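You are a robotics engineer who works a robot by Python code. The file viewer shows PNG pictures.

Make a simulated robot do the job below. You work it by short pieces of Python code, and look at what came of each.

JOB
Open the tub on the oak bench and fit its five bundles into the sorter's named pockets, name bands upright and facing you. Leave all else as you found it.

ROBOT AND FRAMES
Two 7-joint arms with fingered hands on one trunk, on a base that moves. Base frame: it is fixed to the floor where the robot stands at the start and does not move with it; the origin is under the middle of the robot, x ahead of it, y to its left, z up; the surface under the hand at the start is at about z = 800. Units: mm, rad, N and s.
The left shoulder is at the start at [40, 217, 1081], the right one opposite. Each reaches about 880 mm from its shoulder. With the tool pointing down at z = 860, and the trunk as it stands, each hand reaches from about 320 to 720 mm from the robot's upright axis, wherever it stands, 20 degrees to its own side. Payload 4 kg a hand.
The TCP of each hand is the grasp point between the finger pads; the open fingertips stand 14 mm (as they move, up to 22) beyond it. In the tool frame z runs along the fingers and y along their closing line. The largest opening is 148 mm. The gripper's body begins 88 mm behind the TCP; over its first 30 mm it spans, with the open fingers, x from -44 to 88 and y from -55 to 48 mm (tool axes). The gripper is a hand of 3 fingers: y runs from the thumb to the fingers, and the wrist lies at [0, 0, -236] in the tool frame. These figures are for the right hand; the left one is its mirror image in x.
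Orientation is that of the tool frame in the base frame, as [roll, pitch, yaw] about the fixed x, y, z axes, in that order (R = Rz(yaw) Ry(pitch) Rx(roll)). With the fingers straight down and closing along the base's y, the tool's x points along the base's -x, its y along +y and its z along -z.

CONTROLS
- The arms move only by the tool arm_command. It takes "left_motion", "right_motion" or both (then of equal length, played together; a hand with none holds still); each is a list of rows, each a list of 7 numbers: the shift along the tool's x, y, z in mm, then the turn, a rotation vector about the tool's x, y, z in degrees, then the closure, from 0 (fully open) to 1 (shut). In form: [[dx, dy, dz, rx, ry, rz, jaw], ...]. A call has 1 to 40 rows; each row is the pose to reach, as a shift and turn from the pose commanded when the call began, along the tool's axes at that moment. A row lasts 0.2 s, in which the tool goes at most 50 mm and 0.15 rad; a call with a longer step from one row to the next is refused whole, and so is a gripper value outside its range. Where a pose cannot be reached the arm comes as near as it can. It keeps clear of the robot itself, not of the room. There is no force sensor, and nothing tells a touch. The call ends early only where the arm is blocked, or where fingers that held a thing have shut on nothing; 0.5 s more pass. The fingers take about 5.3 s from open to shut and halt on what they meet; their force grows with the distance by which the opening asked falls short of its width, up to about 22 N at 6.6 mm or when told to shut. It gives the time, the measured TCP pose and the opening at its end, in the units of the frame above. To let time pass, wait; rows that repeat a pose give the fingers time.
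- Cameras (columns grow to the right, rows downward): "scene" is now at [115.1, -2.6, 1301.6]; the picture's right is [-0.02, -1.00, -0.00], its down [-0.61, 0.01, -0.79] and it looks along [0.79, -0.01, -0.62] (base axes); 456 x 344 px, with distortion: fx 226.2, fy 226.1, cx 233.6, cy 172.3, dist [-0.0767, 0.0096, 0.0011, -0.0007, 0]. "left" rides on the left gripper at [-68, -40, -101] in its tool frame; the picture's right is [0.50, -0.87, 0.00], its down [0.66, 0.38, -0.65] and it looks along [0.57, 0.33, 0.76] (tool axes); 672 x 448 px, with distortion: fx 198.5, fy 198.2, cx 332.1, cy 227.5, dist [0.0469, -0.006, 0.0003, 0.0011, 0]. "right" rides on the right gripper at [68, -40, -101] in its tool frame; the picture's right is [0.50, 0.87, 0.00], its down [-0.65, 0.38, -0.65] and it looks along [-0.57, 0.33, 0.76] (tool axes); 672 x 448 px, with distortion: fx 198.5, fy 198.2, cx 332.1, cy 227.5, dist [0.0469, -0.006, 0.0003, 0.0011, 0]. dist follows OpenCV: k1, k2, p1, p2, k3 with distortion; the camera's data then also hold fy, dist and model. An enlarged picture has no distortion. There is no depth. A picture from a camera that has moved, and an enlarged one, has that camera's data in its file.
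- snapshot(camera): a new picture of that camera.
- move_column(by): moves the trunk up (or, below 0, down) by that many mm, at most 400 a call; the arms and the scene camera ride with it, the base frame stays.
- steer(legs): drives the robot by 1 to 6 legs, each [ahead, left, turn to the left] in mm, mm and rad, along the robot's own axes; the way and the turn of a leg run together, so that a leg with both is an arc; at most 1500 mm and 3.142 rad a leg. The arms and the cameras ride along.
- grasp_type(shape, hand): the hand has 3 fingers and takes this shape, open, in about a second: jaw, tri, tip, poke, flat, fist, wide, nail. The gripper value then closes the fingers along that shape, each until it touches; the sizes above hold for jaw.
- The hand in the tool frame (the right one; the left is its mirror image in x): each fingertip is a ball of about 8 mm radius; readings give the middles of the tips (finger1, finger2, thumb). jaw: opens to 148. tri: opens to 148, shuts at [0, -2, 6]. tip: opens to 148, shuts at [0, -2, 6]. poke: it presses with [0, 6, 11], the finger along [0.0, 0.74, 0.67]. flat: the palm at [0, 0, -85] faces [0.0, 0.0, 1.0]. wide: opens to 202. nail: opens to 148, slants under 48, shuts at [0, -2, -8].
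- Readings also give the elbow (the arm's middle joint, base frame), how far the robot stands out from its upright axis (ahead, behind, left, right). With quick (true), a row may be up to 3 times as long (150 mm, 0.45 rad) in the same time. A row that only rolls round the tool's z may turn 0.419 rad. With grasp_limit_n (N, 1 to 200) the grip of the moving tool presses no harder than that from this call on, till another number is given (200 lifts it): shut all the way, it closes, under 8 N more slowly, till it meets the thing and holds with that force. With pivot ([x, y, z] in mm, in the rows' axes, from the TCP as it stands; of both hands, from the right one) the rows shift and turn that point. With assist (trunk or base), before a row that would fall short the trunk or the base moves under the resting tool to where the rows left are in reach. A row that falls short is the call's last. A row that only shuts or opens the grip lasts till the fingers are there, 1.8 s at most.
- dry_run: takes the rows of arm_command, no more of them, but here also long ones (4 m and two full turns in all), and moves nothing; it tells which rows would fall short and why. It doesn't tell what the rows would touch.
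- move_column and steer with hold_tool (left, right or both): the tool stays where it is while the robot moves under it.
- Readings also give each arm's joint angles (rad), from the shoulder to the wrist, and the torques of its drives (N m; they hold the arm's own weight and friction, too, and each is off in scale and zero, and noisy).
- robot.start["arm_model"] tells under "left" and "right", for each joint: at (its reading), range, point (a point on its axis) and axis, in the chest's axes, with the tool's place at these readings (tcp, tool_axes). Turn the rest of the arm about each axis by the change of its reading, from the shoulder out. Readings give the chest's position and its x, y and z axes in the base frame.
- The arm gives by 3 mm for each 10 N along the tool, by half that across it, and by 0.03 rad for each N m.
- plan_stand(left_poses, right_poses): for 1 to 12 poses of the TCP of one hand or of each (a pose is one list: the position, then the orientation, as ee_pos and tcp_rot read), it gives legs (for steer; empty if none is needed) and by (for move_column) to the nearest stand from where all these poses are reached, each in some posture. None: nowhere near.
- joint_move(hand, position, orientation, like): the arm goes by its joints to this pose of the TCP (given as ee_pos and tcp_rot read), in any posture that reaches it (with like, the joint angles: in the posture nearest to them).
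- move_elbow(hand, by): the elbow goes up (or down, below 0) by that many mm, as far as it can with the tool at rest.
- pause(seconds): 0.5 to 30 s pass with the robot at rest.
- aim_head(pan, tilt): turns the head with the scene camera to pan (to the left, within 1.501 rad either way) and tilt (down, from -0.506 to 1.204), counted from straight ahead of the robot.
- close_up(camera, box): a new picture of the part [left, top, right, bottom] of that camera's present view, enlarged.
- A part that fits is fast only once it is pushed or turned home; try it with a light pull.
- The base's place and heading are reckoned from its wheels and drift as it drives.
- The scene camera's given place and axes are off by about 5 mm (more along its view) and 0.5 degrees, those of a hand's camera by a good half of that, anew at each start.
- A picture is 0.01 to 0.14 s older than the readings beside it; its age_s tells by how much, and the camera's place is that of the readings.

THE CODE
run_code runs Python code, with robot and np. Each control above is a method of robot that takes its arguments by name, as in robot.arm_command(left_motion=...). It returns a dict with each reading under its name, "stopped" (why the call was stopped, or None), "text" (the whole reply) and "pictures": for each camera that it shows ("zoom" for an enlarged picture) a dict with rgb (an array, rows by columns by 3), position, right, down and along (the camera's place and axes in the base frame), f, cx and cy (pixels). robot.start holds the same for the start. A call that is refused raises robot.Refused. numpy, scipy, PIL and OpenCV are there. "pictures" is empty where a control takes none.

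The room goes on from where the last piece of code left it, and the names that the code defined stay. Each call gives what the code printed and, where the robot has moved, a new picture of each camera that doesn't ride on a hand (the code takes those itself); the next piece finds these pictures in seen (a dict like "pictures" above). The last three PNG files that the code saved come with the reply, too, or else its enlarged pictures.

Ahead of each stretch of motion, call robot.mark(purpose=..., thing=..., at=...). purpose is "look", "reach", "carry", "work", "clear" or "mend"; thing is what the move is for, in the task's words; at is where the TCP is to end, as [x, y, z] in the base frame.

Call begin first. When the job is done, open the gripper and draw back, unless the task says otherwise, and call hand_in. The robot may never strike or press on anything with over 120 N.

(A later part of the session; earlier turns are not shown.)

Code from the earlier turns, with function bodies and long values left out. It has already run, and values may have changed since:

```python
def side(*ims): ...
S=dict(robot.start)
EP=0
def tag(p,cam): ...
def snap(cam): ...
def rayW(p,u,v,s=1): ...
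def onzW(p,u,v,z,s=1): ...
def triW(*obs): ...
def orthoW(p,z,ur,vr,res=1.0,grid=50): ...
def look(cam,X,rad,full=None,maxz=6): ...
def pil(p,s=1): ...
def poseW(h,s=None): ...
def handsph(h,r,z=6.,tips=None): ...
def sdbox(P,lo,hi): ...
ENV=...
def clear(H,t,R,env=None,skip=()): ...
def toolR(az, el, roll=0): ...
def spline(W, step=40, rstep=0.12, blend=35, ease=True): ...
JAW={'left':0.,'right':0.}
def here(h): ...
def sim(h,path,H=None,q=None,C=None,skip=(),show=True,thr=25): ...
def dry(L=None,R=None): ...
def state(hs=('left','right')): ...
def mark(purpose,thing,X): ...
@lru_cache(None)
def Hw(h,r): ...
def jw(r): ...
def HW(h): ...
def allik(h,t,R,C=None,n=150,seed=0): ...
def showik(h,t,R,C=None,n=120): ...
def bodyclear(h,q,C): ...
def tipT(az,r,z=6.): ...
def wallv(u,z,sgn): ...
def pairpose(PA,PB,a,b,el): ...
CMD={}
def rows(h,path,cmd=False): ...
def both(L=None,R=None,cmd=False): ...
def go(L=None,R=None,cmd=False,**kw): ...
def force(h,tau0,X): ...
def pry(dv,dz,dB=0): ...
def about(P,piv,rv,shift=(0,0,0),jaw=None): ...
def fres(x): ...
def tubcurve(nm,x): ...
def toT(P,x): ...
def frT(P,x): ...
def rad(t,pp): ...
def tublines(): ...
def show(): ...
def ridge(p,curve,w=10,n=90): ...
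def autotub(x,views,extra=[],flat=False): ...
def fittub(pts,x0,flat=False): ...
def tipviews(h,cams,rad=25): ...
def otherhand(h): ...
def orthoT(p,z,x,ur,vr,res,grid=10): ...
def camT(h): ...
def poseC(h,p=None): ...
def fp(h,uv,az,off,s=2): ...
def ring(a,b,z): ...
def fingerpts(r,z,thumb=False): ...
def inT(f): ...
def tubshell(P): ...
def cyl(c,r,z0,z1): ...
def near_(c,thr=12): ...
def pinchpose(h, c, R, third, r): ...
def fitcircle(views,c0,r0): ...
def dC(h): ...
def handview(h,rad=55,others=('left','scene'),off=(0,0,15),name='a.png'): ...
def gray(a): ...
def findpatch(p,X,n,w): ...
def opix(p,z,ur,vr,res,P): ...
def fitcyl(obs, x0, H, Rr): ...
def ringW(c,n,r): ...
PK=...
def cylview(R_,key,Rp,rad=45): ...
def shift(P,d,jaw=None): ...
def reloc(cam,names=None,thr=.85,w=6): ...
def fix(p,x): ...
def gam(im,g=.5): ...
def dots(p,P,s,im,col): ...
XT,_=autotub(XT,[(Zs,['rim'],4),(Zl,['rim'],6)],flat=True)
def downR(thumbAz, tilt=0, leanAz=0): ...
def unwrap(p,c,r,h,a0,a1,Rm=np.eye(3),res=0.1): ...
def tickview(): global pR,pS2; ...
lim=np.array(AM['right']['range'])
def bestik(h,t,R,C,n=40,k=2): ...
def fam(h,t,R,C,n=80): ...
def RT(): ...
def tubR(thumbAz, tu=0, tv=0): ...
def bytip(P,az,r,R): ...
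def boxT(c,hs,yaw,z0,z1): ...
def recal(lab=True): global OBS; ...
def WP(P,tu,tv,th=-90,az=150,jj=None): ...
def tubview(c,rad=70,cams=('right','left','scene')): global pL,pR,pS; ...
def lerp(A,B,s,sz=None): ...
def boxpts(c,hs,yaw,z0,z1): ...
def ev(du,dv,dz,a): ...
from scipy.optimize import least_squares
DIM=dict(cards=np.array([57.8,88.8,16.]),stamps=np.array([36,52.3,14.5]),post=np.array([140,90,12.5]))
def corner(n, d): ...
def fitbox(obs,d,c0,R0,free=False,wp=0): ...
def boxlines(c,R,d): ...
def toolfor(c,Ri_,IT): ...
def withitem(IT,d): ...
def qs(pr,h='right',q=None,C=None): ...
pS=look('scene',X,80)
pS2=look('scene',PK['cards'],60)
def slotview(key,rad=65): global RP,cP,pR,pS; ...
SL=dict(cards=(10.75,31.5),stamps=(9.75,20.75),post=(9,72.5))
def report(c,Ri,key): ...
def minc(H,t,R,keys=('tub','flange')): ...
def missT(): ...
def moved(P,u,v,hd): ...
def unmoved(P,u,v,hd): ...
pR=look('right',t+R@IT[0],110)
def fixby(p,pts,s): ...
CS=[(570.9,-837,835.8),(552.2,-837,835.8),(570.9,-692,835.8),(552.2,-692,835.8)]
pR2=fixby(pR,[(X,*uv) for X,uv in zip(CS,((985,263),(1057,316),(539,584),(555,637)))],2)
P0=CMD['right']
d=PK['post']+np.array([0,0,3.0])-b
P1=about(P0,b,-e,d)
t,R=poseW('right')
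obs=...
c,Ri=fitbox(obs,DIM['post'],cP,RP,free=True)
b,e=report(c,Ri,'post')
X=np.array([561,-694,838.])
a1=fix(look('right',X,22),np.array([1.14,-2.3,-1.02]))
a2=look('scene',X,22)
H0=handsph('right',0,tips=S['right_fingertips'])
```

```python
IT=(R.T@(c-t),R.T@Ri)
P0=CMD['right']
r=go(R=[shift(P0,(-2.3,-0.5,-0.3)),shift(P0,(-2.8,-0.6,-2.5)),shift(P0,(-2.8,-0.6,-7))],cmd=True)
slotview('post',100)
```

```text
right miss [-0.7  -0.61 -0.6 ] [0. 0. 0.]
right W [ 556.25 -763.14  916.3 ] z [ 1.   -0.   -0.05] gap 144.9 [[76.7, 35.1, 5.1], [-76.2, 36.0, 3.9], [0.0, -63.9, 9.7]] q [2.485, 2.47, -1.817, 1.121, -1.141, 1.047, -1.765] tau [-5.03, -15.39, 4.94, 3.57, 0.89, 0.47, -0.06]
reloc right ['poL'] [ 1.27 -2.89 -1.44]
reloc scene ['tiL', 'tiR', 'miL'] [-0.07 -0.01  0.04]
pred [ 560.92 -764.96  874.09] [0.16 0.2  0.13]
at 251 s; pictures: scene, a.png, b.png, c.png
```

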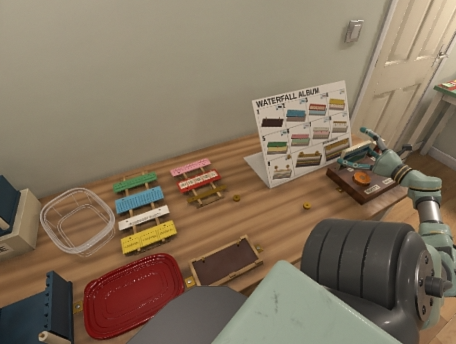

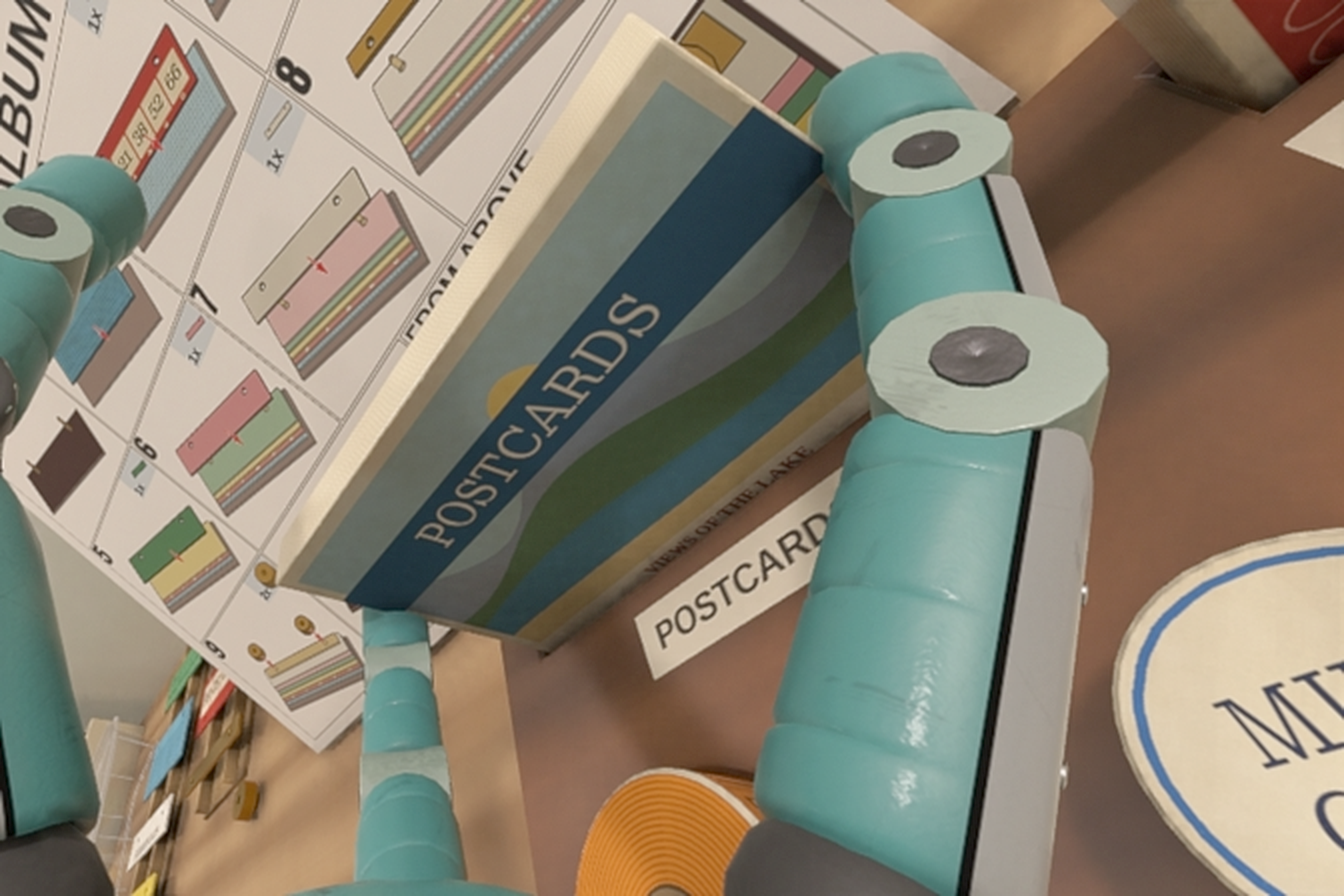

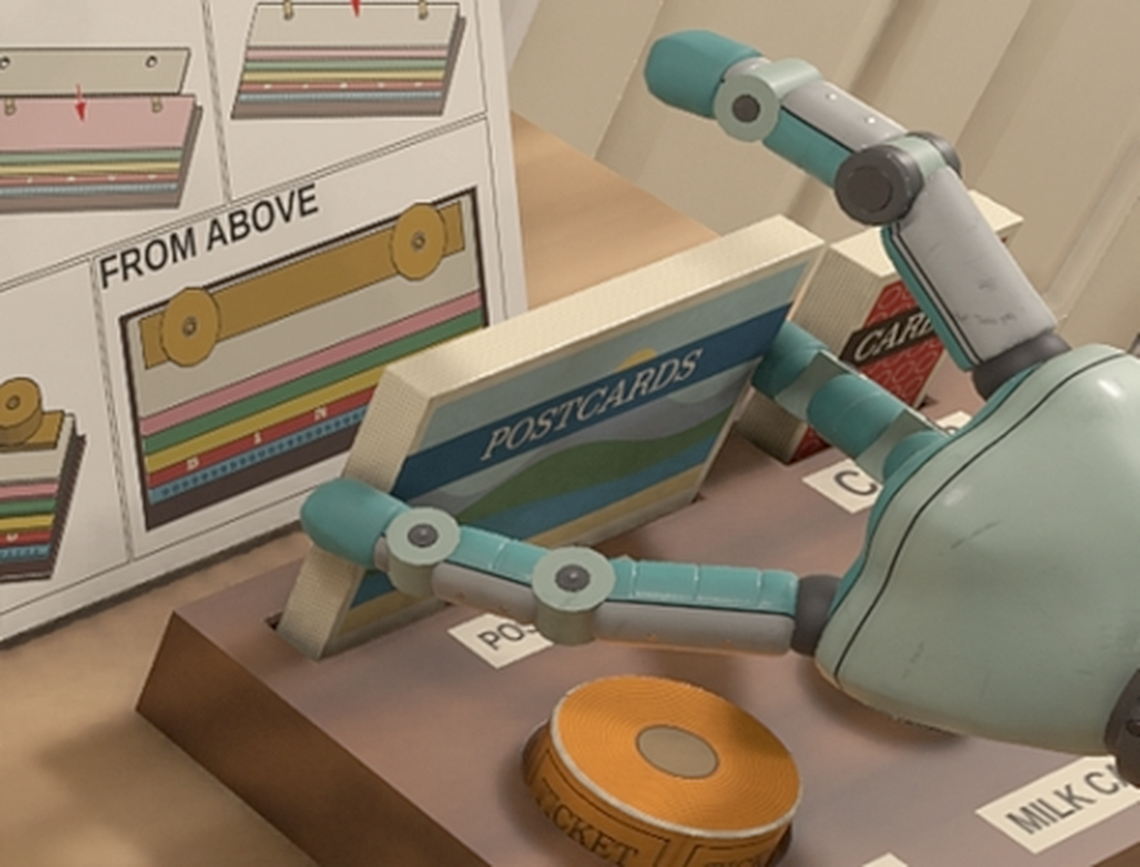

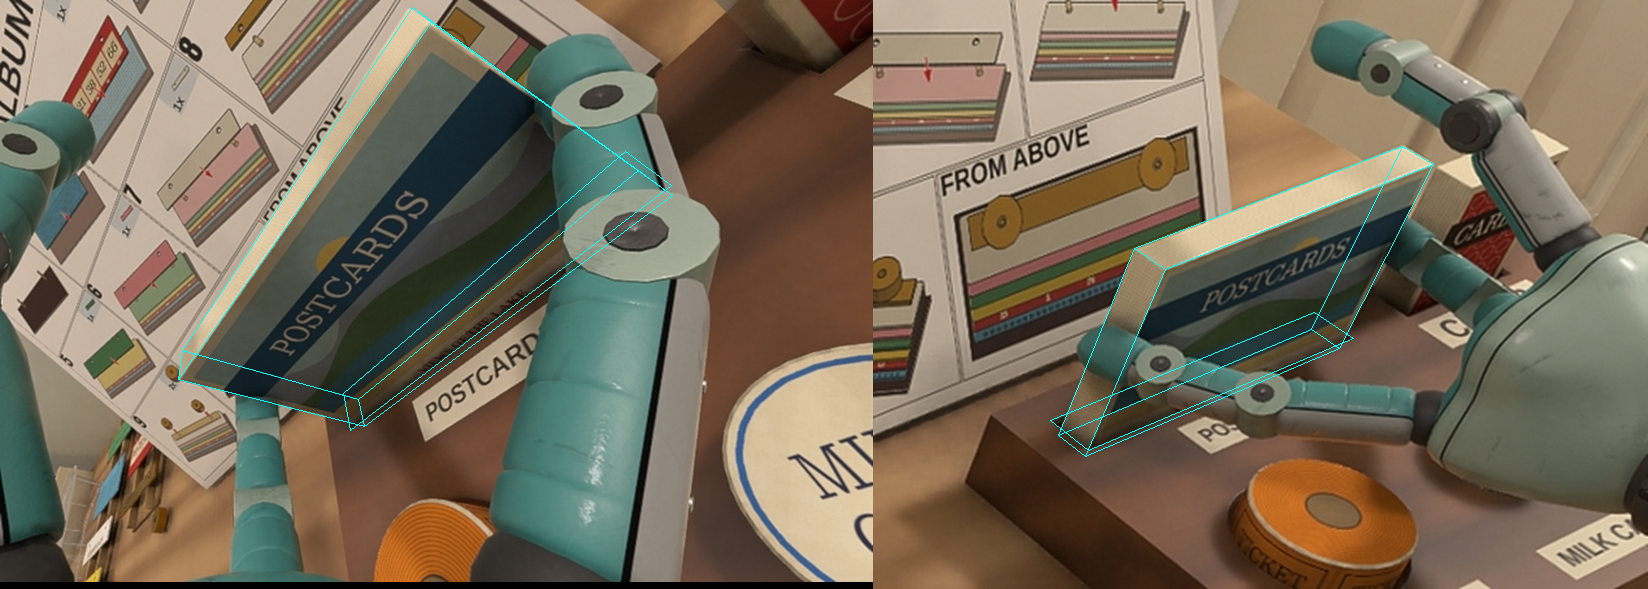

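```python
P0=CMD['right']
r=go(R=[shift(P0,(0.3,0.3,-5)),shift(P0,(0.6,0.4,-10.5)),shift(P0,(1.2,0.4,-13.5))],cmd=True)
if not r['stopped'] and abs(poseW('right')[0][2]-CMD['right'][0][2])<3:
    P0=CMD['right'];mark('clear','postcards bundle',np.array([440,-740,985.]))
    r=go(R=[shift(P0,(0,0,0),jw(103))]*2,cmd=True)
slotview('post',105)
```

```text
right miss [-0.62 -0.42 -0.9 ] [0. 0. 0.]
right W [ 557.52 -762.55  902.5 ] z [ 1.   -0.   -0.05] gap 144.9 [[76.7, 35.1, 5.1], [-76.2, 36.0, 3.9], [0.0, -63.9, 9.7]] q [2.512, 2.473, -1.834, 1.089, -1.14, 1.061, -1.806] tau [-4.7, -14.31, 4.94, 3.47, 0.85, 0.51, -0.06]
right miss [-0.69 -0.23 -0.7 ] [0. 0. 0.]
right W [ 557.45 -762.37  902.7 ] z [ 1.   -0.   -0.05] gap 190.2 [[88.8, 50.6, -8.2], [-88.1, 51.3, -6.5], [0.7, -102.9, -9.1]] q [2.51, 2.473, -1.834, 1.089, -1.14, 1.061, -1.806] tau [-5.27, -14.52, 4.76, 3.4, 0.56, 0.33, -0.03]
reloc right ['poL', 'poR'] [ 1.35 -2.81 -1.41]
reloc scene ['tiL', 'tiR', 'poR'] [ 0.01 -0.    0.09]
pred [ 562.12 -764.18  860.49] [0.16 0.2  0.13]
at 253 s; pictures: scene, a.png, b.png, c.png
```

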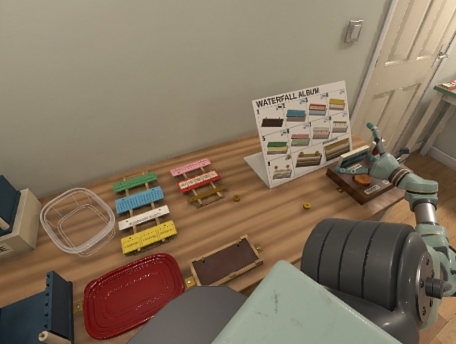

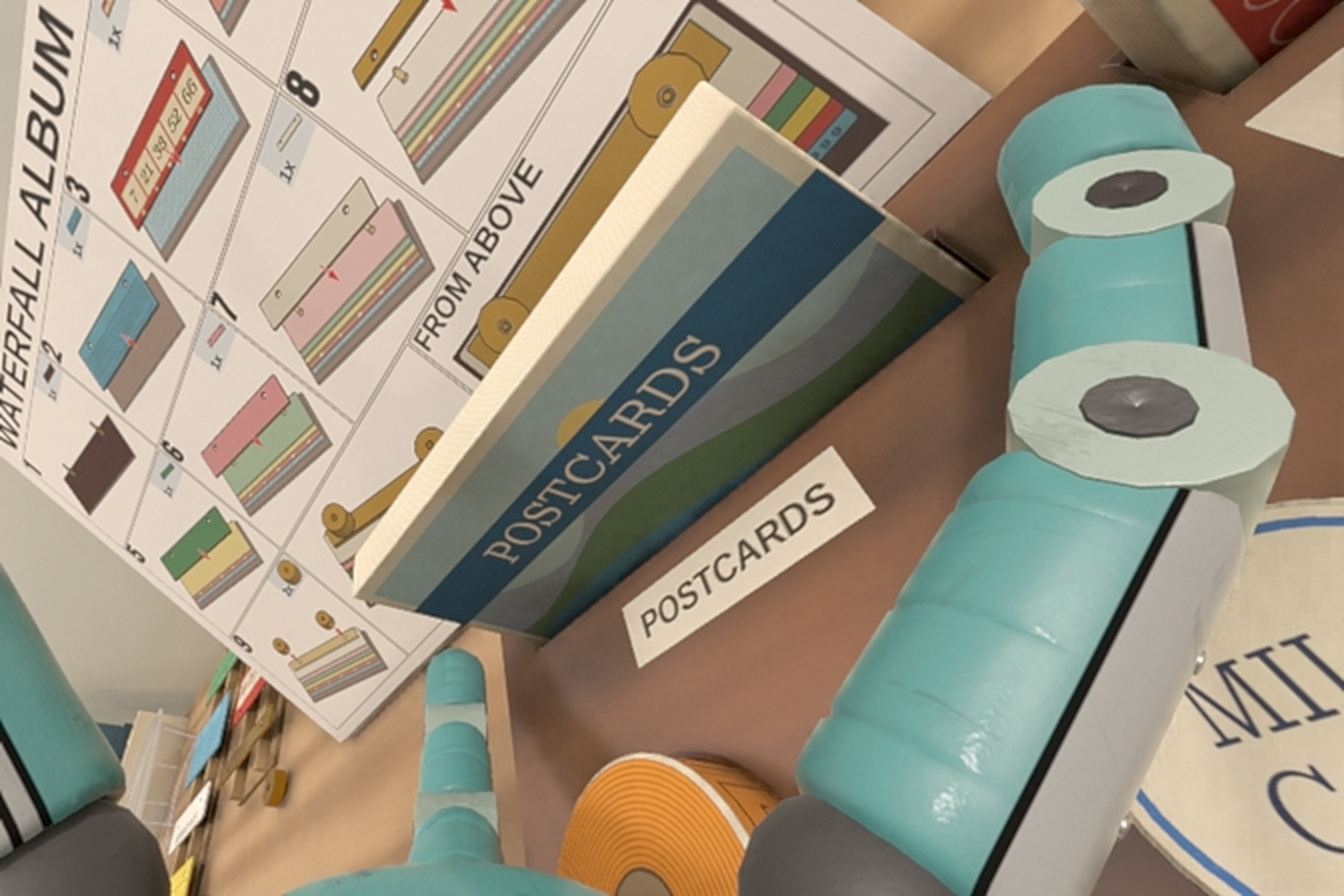

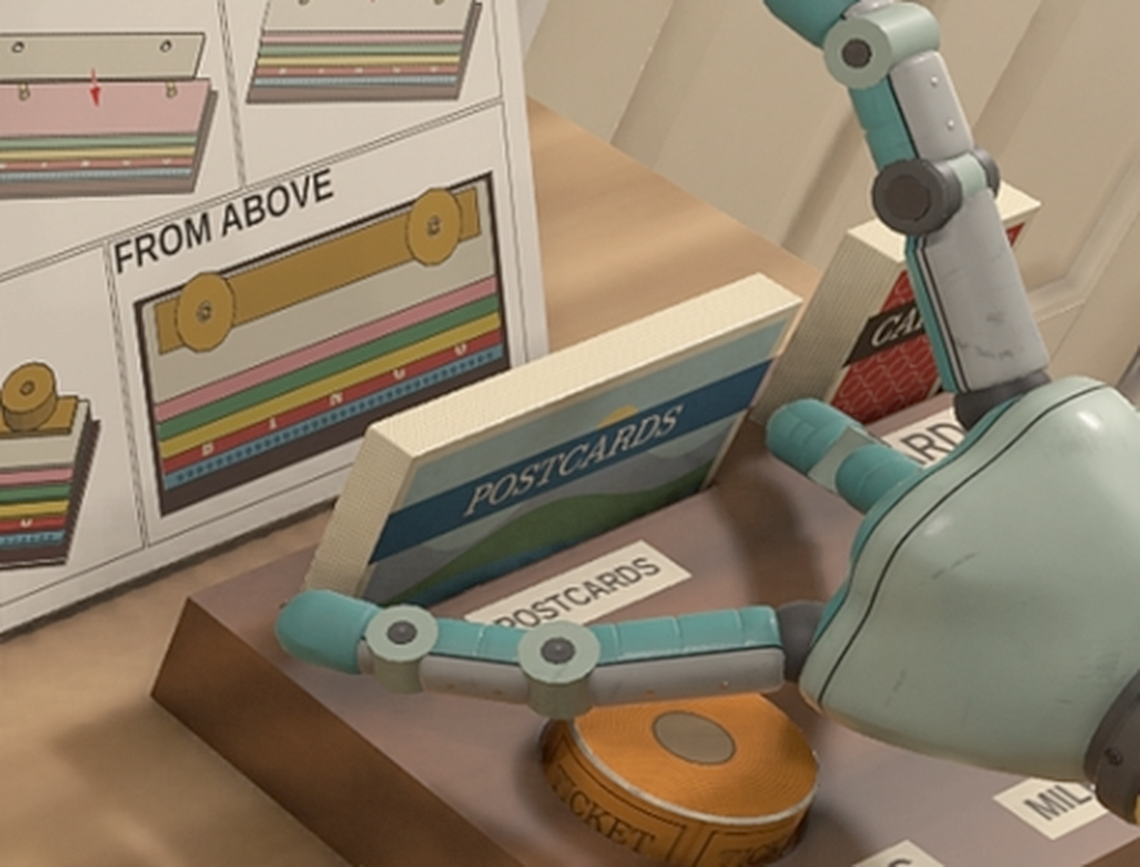

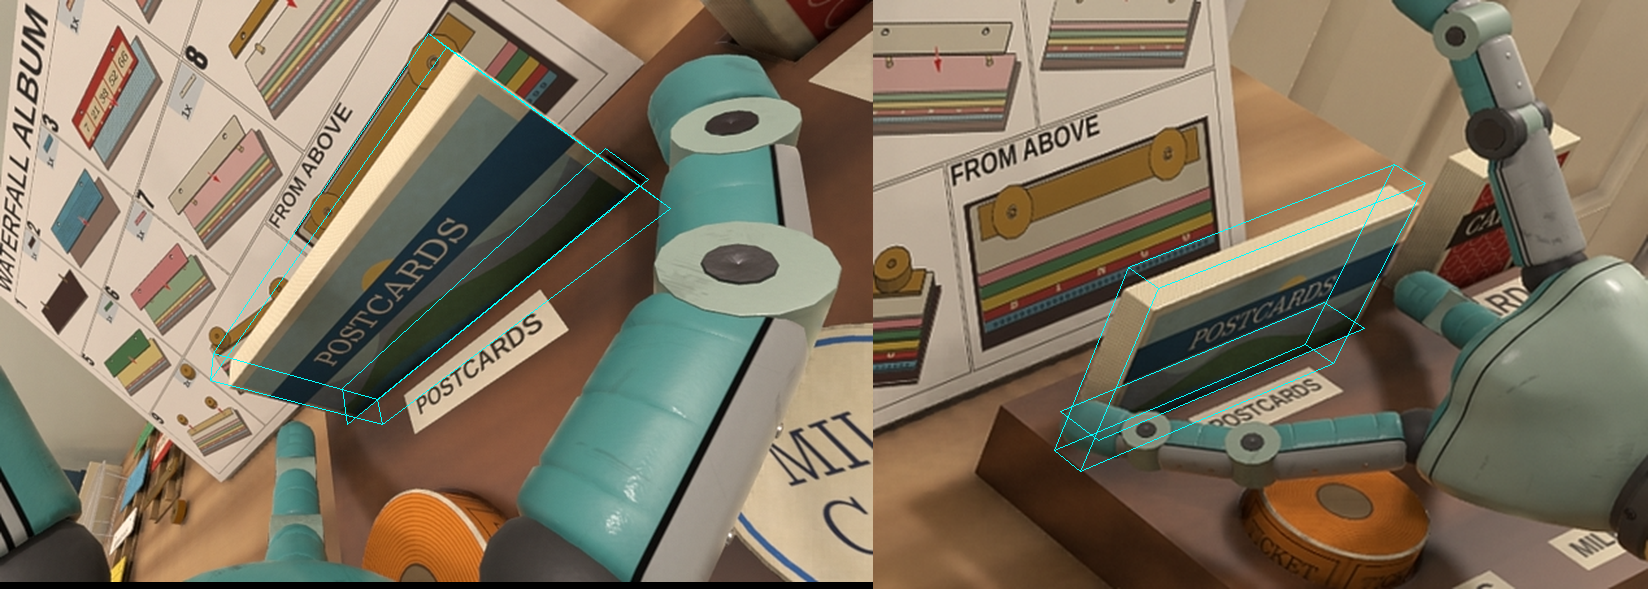

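```python
print([triW((pR,*a,2),(pS,*b_,2.5))[0].round(1) for a,b_ in (((735,106),(805,302)),((352,596),(414,459)),((701,80),(759,272)),((357,553),(369,427)))])
ENV['postS']=lambda P:sdbox(P,np.array([554,-834.5,800.]),np.array([569,-694,897.5]))
P0=here('right');Pf=(np.array([420,-745,985.]),toolR(0,22,0),P0[2])
pr=spline([P0,shift(P0,(-8,0,18))+(0.6,),about(P0,P0[0],(0,5,0),(-45,2,52)),Pf],step=40,rstep=0.1,blend=30)
sim('right',pr,Hw('right',103),thr=30);dry(R=pr)
```

```text
[array([ 553.6, -834.4,  896.3]), array([ 553.8, -694.5,  896.5]), array([ 567.7, -834.4,  896.6]), array([ 567.9, -694.6,  896.3])]
right 6 rows; err 0.3 q [ 1.44  2.56 -1.94  1.53 -0.13  0.75 -1.98] margin [0.46 0.01 0.62 0.98 1.7  1.8  1.02] maxdq 0.54 {'sorter': (18.4, 'f02', 0), 'milk': (14.6, 'f01', 0), 'tick': (23.1, 'f11', 0), 'cardsS': (15.0, 'f02', 0), 'postS': (12.6, 'f02', 0)}
dry: every row is in reach
right fingertips at the last pose, as now bent (base frame): [[70.0, -916.0, 941.0], [133.0, -751.0, 940.0], [155.0, -853.0, 1084.0]]
at 253 s; pictures: scene
```

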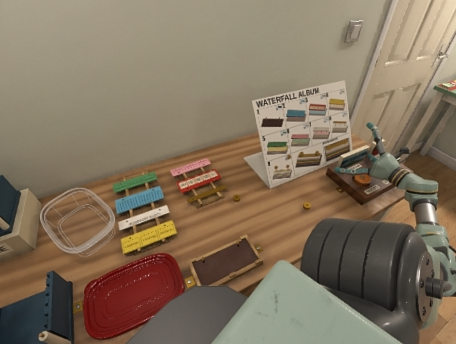

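```python
Pf=(np.array([465,-750,1010.]),toolR(0,42,0),P0[2])
pr=spline([P0,shift(P0,(-5,0,18))+(0.6,),about(P0,P0[0],(0,7,0),(-22,1,58)),Pf],step=40,rstep=0.11,blend=30)
Q=qs(pr);mg=np.minimum(Q-lim[:,0],lim[:,1]-Q).min()
sim('right',pr,Hw('right',103),thr=30)
assert mg>0.05
mark('clear','postcards bundle',Pf[0])
r=go(R=pr)
X=np.array([510,-815,850.])
pR=look('right',X,190);pS=look('scene',X,170)
pil(pR,2).save('a.png');pil(pS,2.5).save('b.png')
pA=look('scene',np.array([650,-50,810.]),420);pil(pA,2.5).save('c.png')
```

```text
right 8 rows; err 0.1 q [ 1.57  2.43 -1.55  1.51 -1.34  1.06 -1.01] margin [0.46 0.09 0.73 1.   1.52 1.8  1.2 ] maxdq 0.20 {'sorter': (21.1, 'f02', 0), 'milk': (17.8, 'f01', 0), 'tick': (26.0, 'f11', 0), 'cardsS': (14.2, 'f02', 0), 'postS': (11.7, 'f02', 0)}
right miss [-0.16 -0.15  0.9 ] [-0.06  0.12 -0.28]
right W [ 464.84 -750.15 1010.9 ] z [ 0.74 -0.   -0.67] gap 190.2 [[88.8, 50.6, -8.2], [-88.1, 51.3, -6.5], [0.7, -102.9, -9.1]] q [1.564, 2.449, -1.536, 1.52, -1.342, 1.065, -1.011] tau [-8.99, 0.62, 6.82, -0.99, 0.36, -0.05, -0.03]
at 256 s; pictures: scene, a.png, b.png, c.png
```

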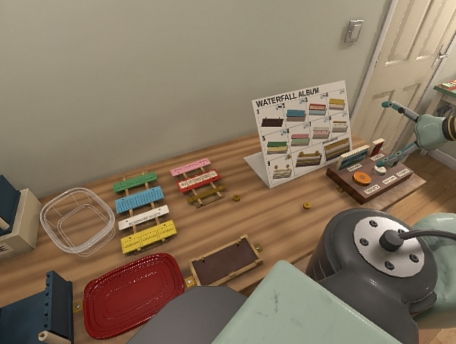

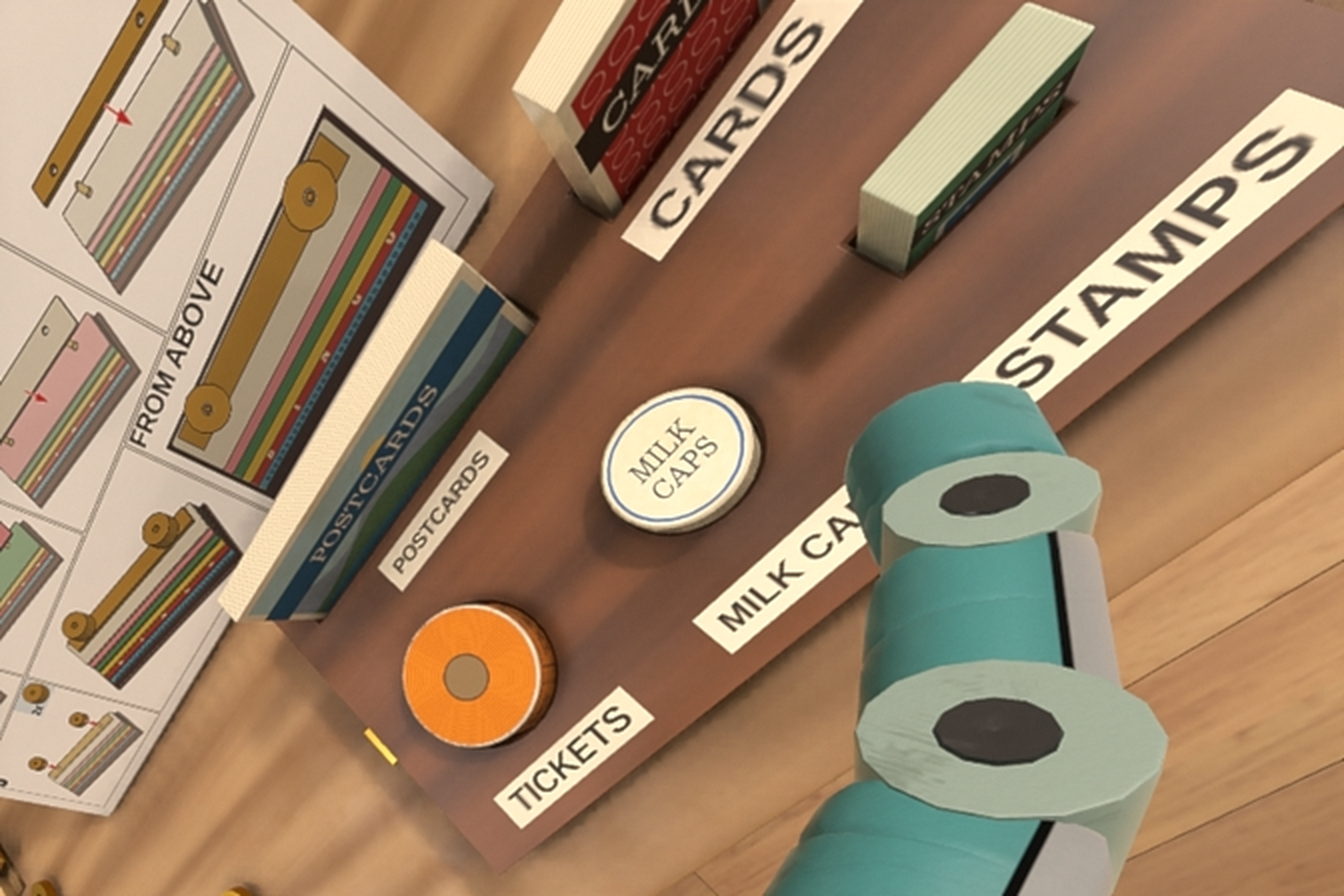

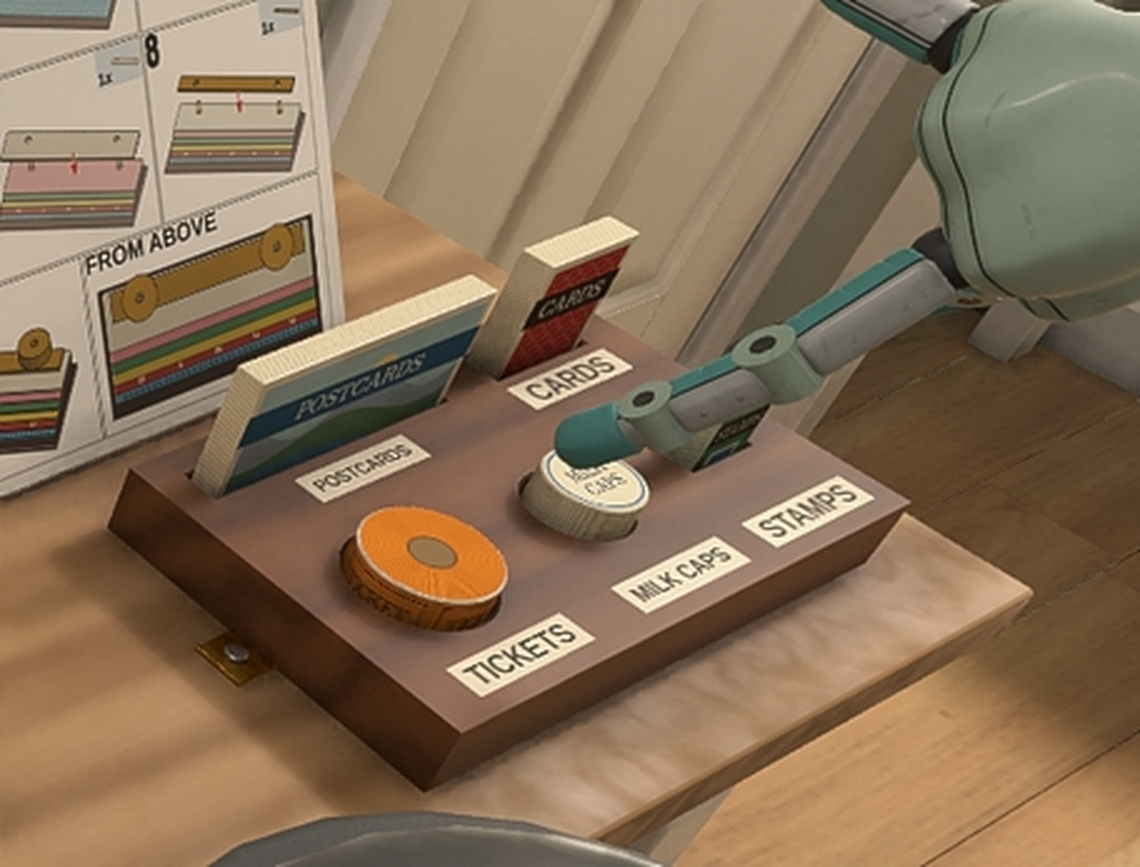

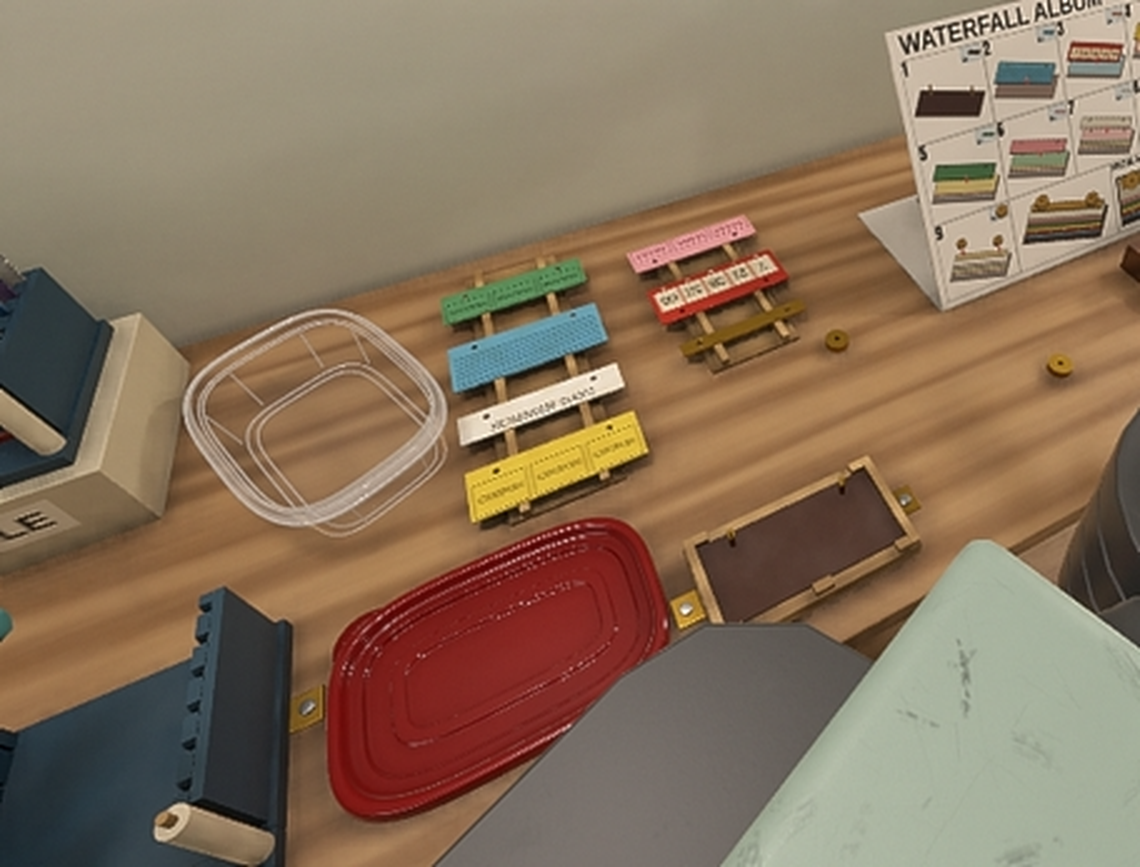

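```python
p0=dict(robot.start['pictures']['scene']);_e=EP;EP=0;p0=tag(p0,'scene');EP=_e
p1=snap('scene')
a=orthoW(p0,815,(370,960),(-560,480),0.8,100);b_=orthoW(p1,815,(370,960),(-560,480),0.8,100);a.save('a.png');b_.save('b.png')
pT=look('left',frT(np.array([0,0,40.]),XT),140);pT2=look('scene',frT(np.array([0,0,40.]),XT),140)
x=autotub(XT,[(pT2,['rim'],6)],flat=True);x=x[0] if isinstance(x,tuple) else x;print(x,np.degrees(x[5]))
side(orthoW(p0,870,(600,890),(20,300),0.5,50),orthoW(pT2,868,(600,890),(20,300),0.5,50)).save('c.png');state()
```

```text
[736.8  146.39 800.  ] [ 0.   -0.   25.61] 0.85 90
[736.8  146.35 800.  ] [ 0.   -0.   25.61] 0.84 88
[736.64 146.56 800.  ] [ 0.   -0.   25.66] 0.84 66
[736.64 146.56 800.     0.    -0.     0.45] 25.66315972255231
left W [ 500.5   250.29 1028.8 ] z [ 0.68 -0.54 -0.5 ] gap 106.3 [[-52.5, 30.6, 6.8], [54.1, 30.7, 4.9], [-0.3, -62.1, 5.6]] q [1.309, 1.157, -1.288, 2.204, -1.78, 0.716, -1.445] tau [11.87, 1.76, 8.01, 1.27, -0.06, -0.45, 0.07]
right W [ 464.84 -750.15 1010.9 ] z [ 0.74 -0.   -0.67] gap 190.2 [[88.8, 50.6, -8.2], [-88.1, 51.3, -6.5], [0.7, -102.9, -9.1]] q [1.564, 2.449, -1.536, 1.52, -1.342, 1.065, -1.011] tau [-8.99, 0.62, 6.82, -0.99, 0.36, -0.05, -0.03]
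at 256 s; pictures: a.png, b.png, c.png
```

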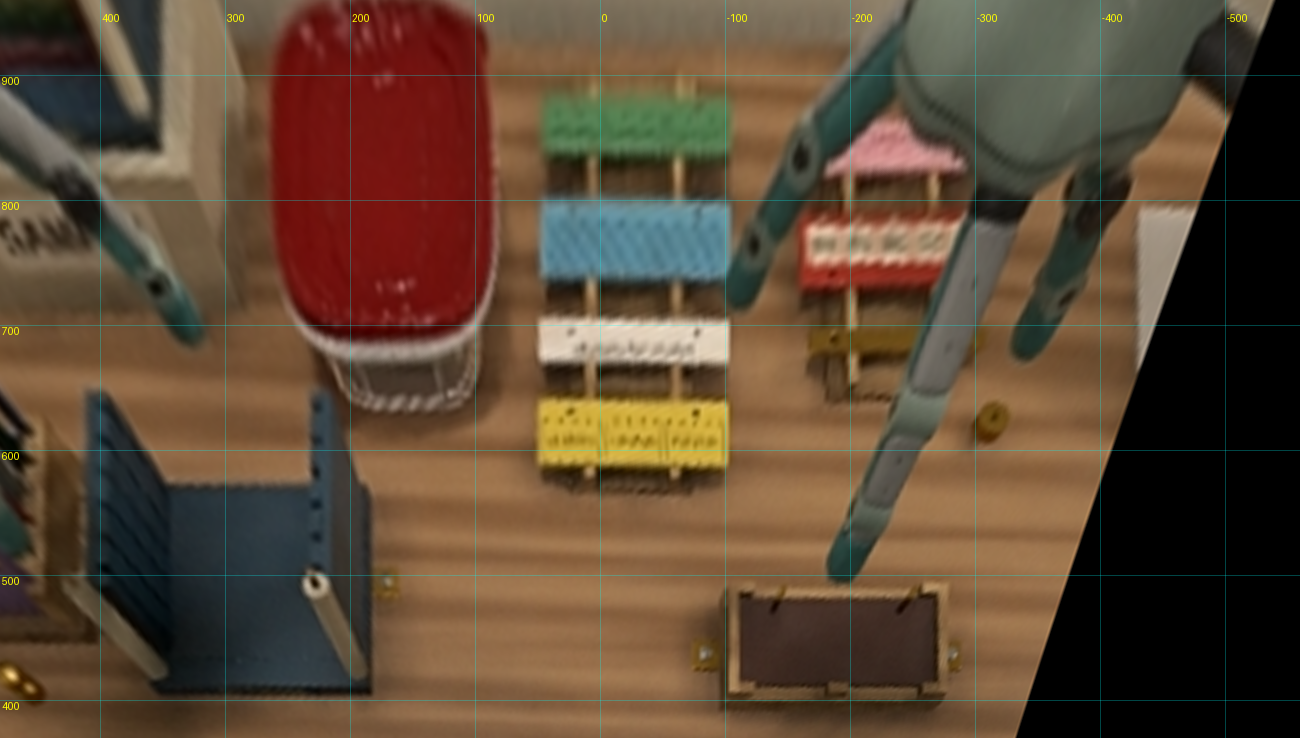

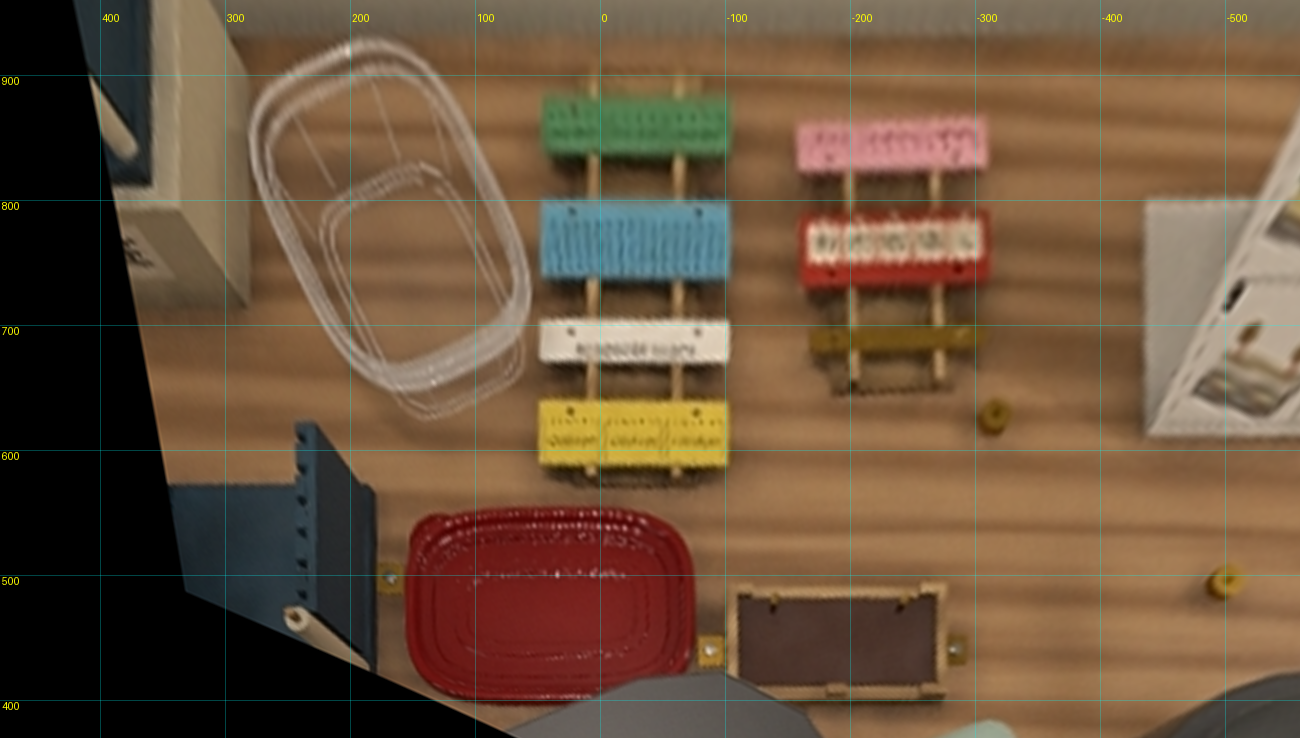

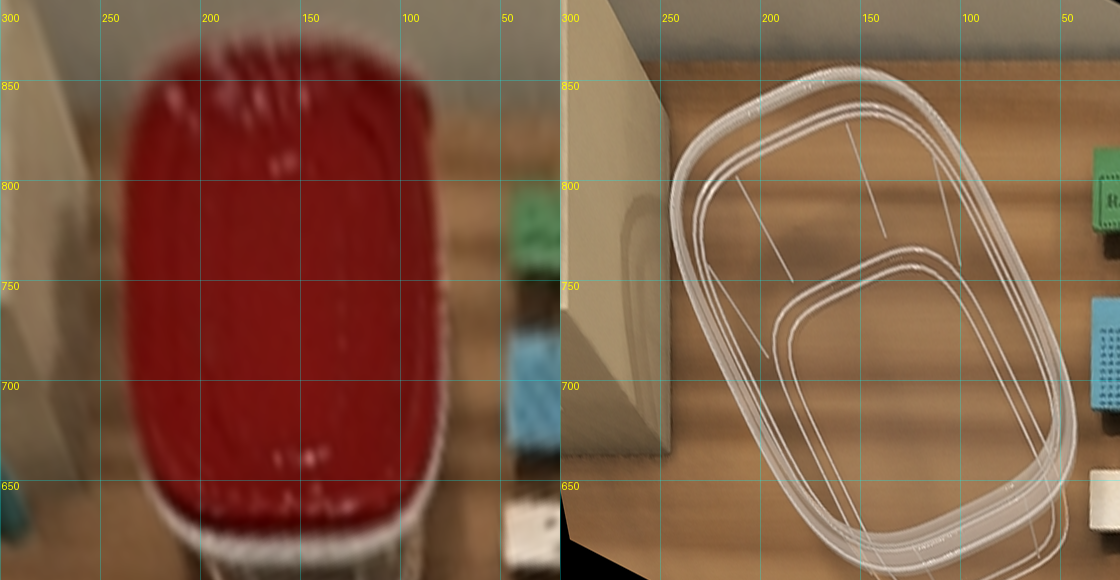

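Request:
hand_in()

```text
Handed in.
```

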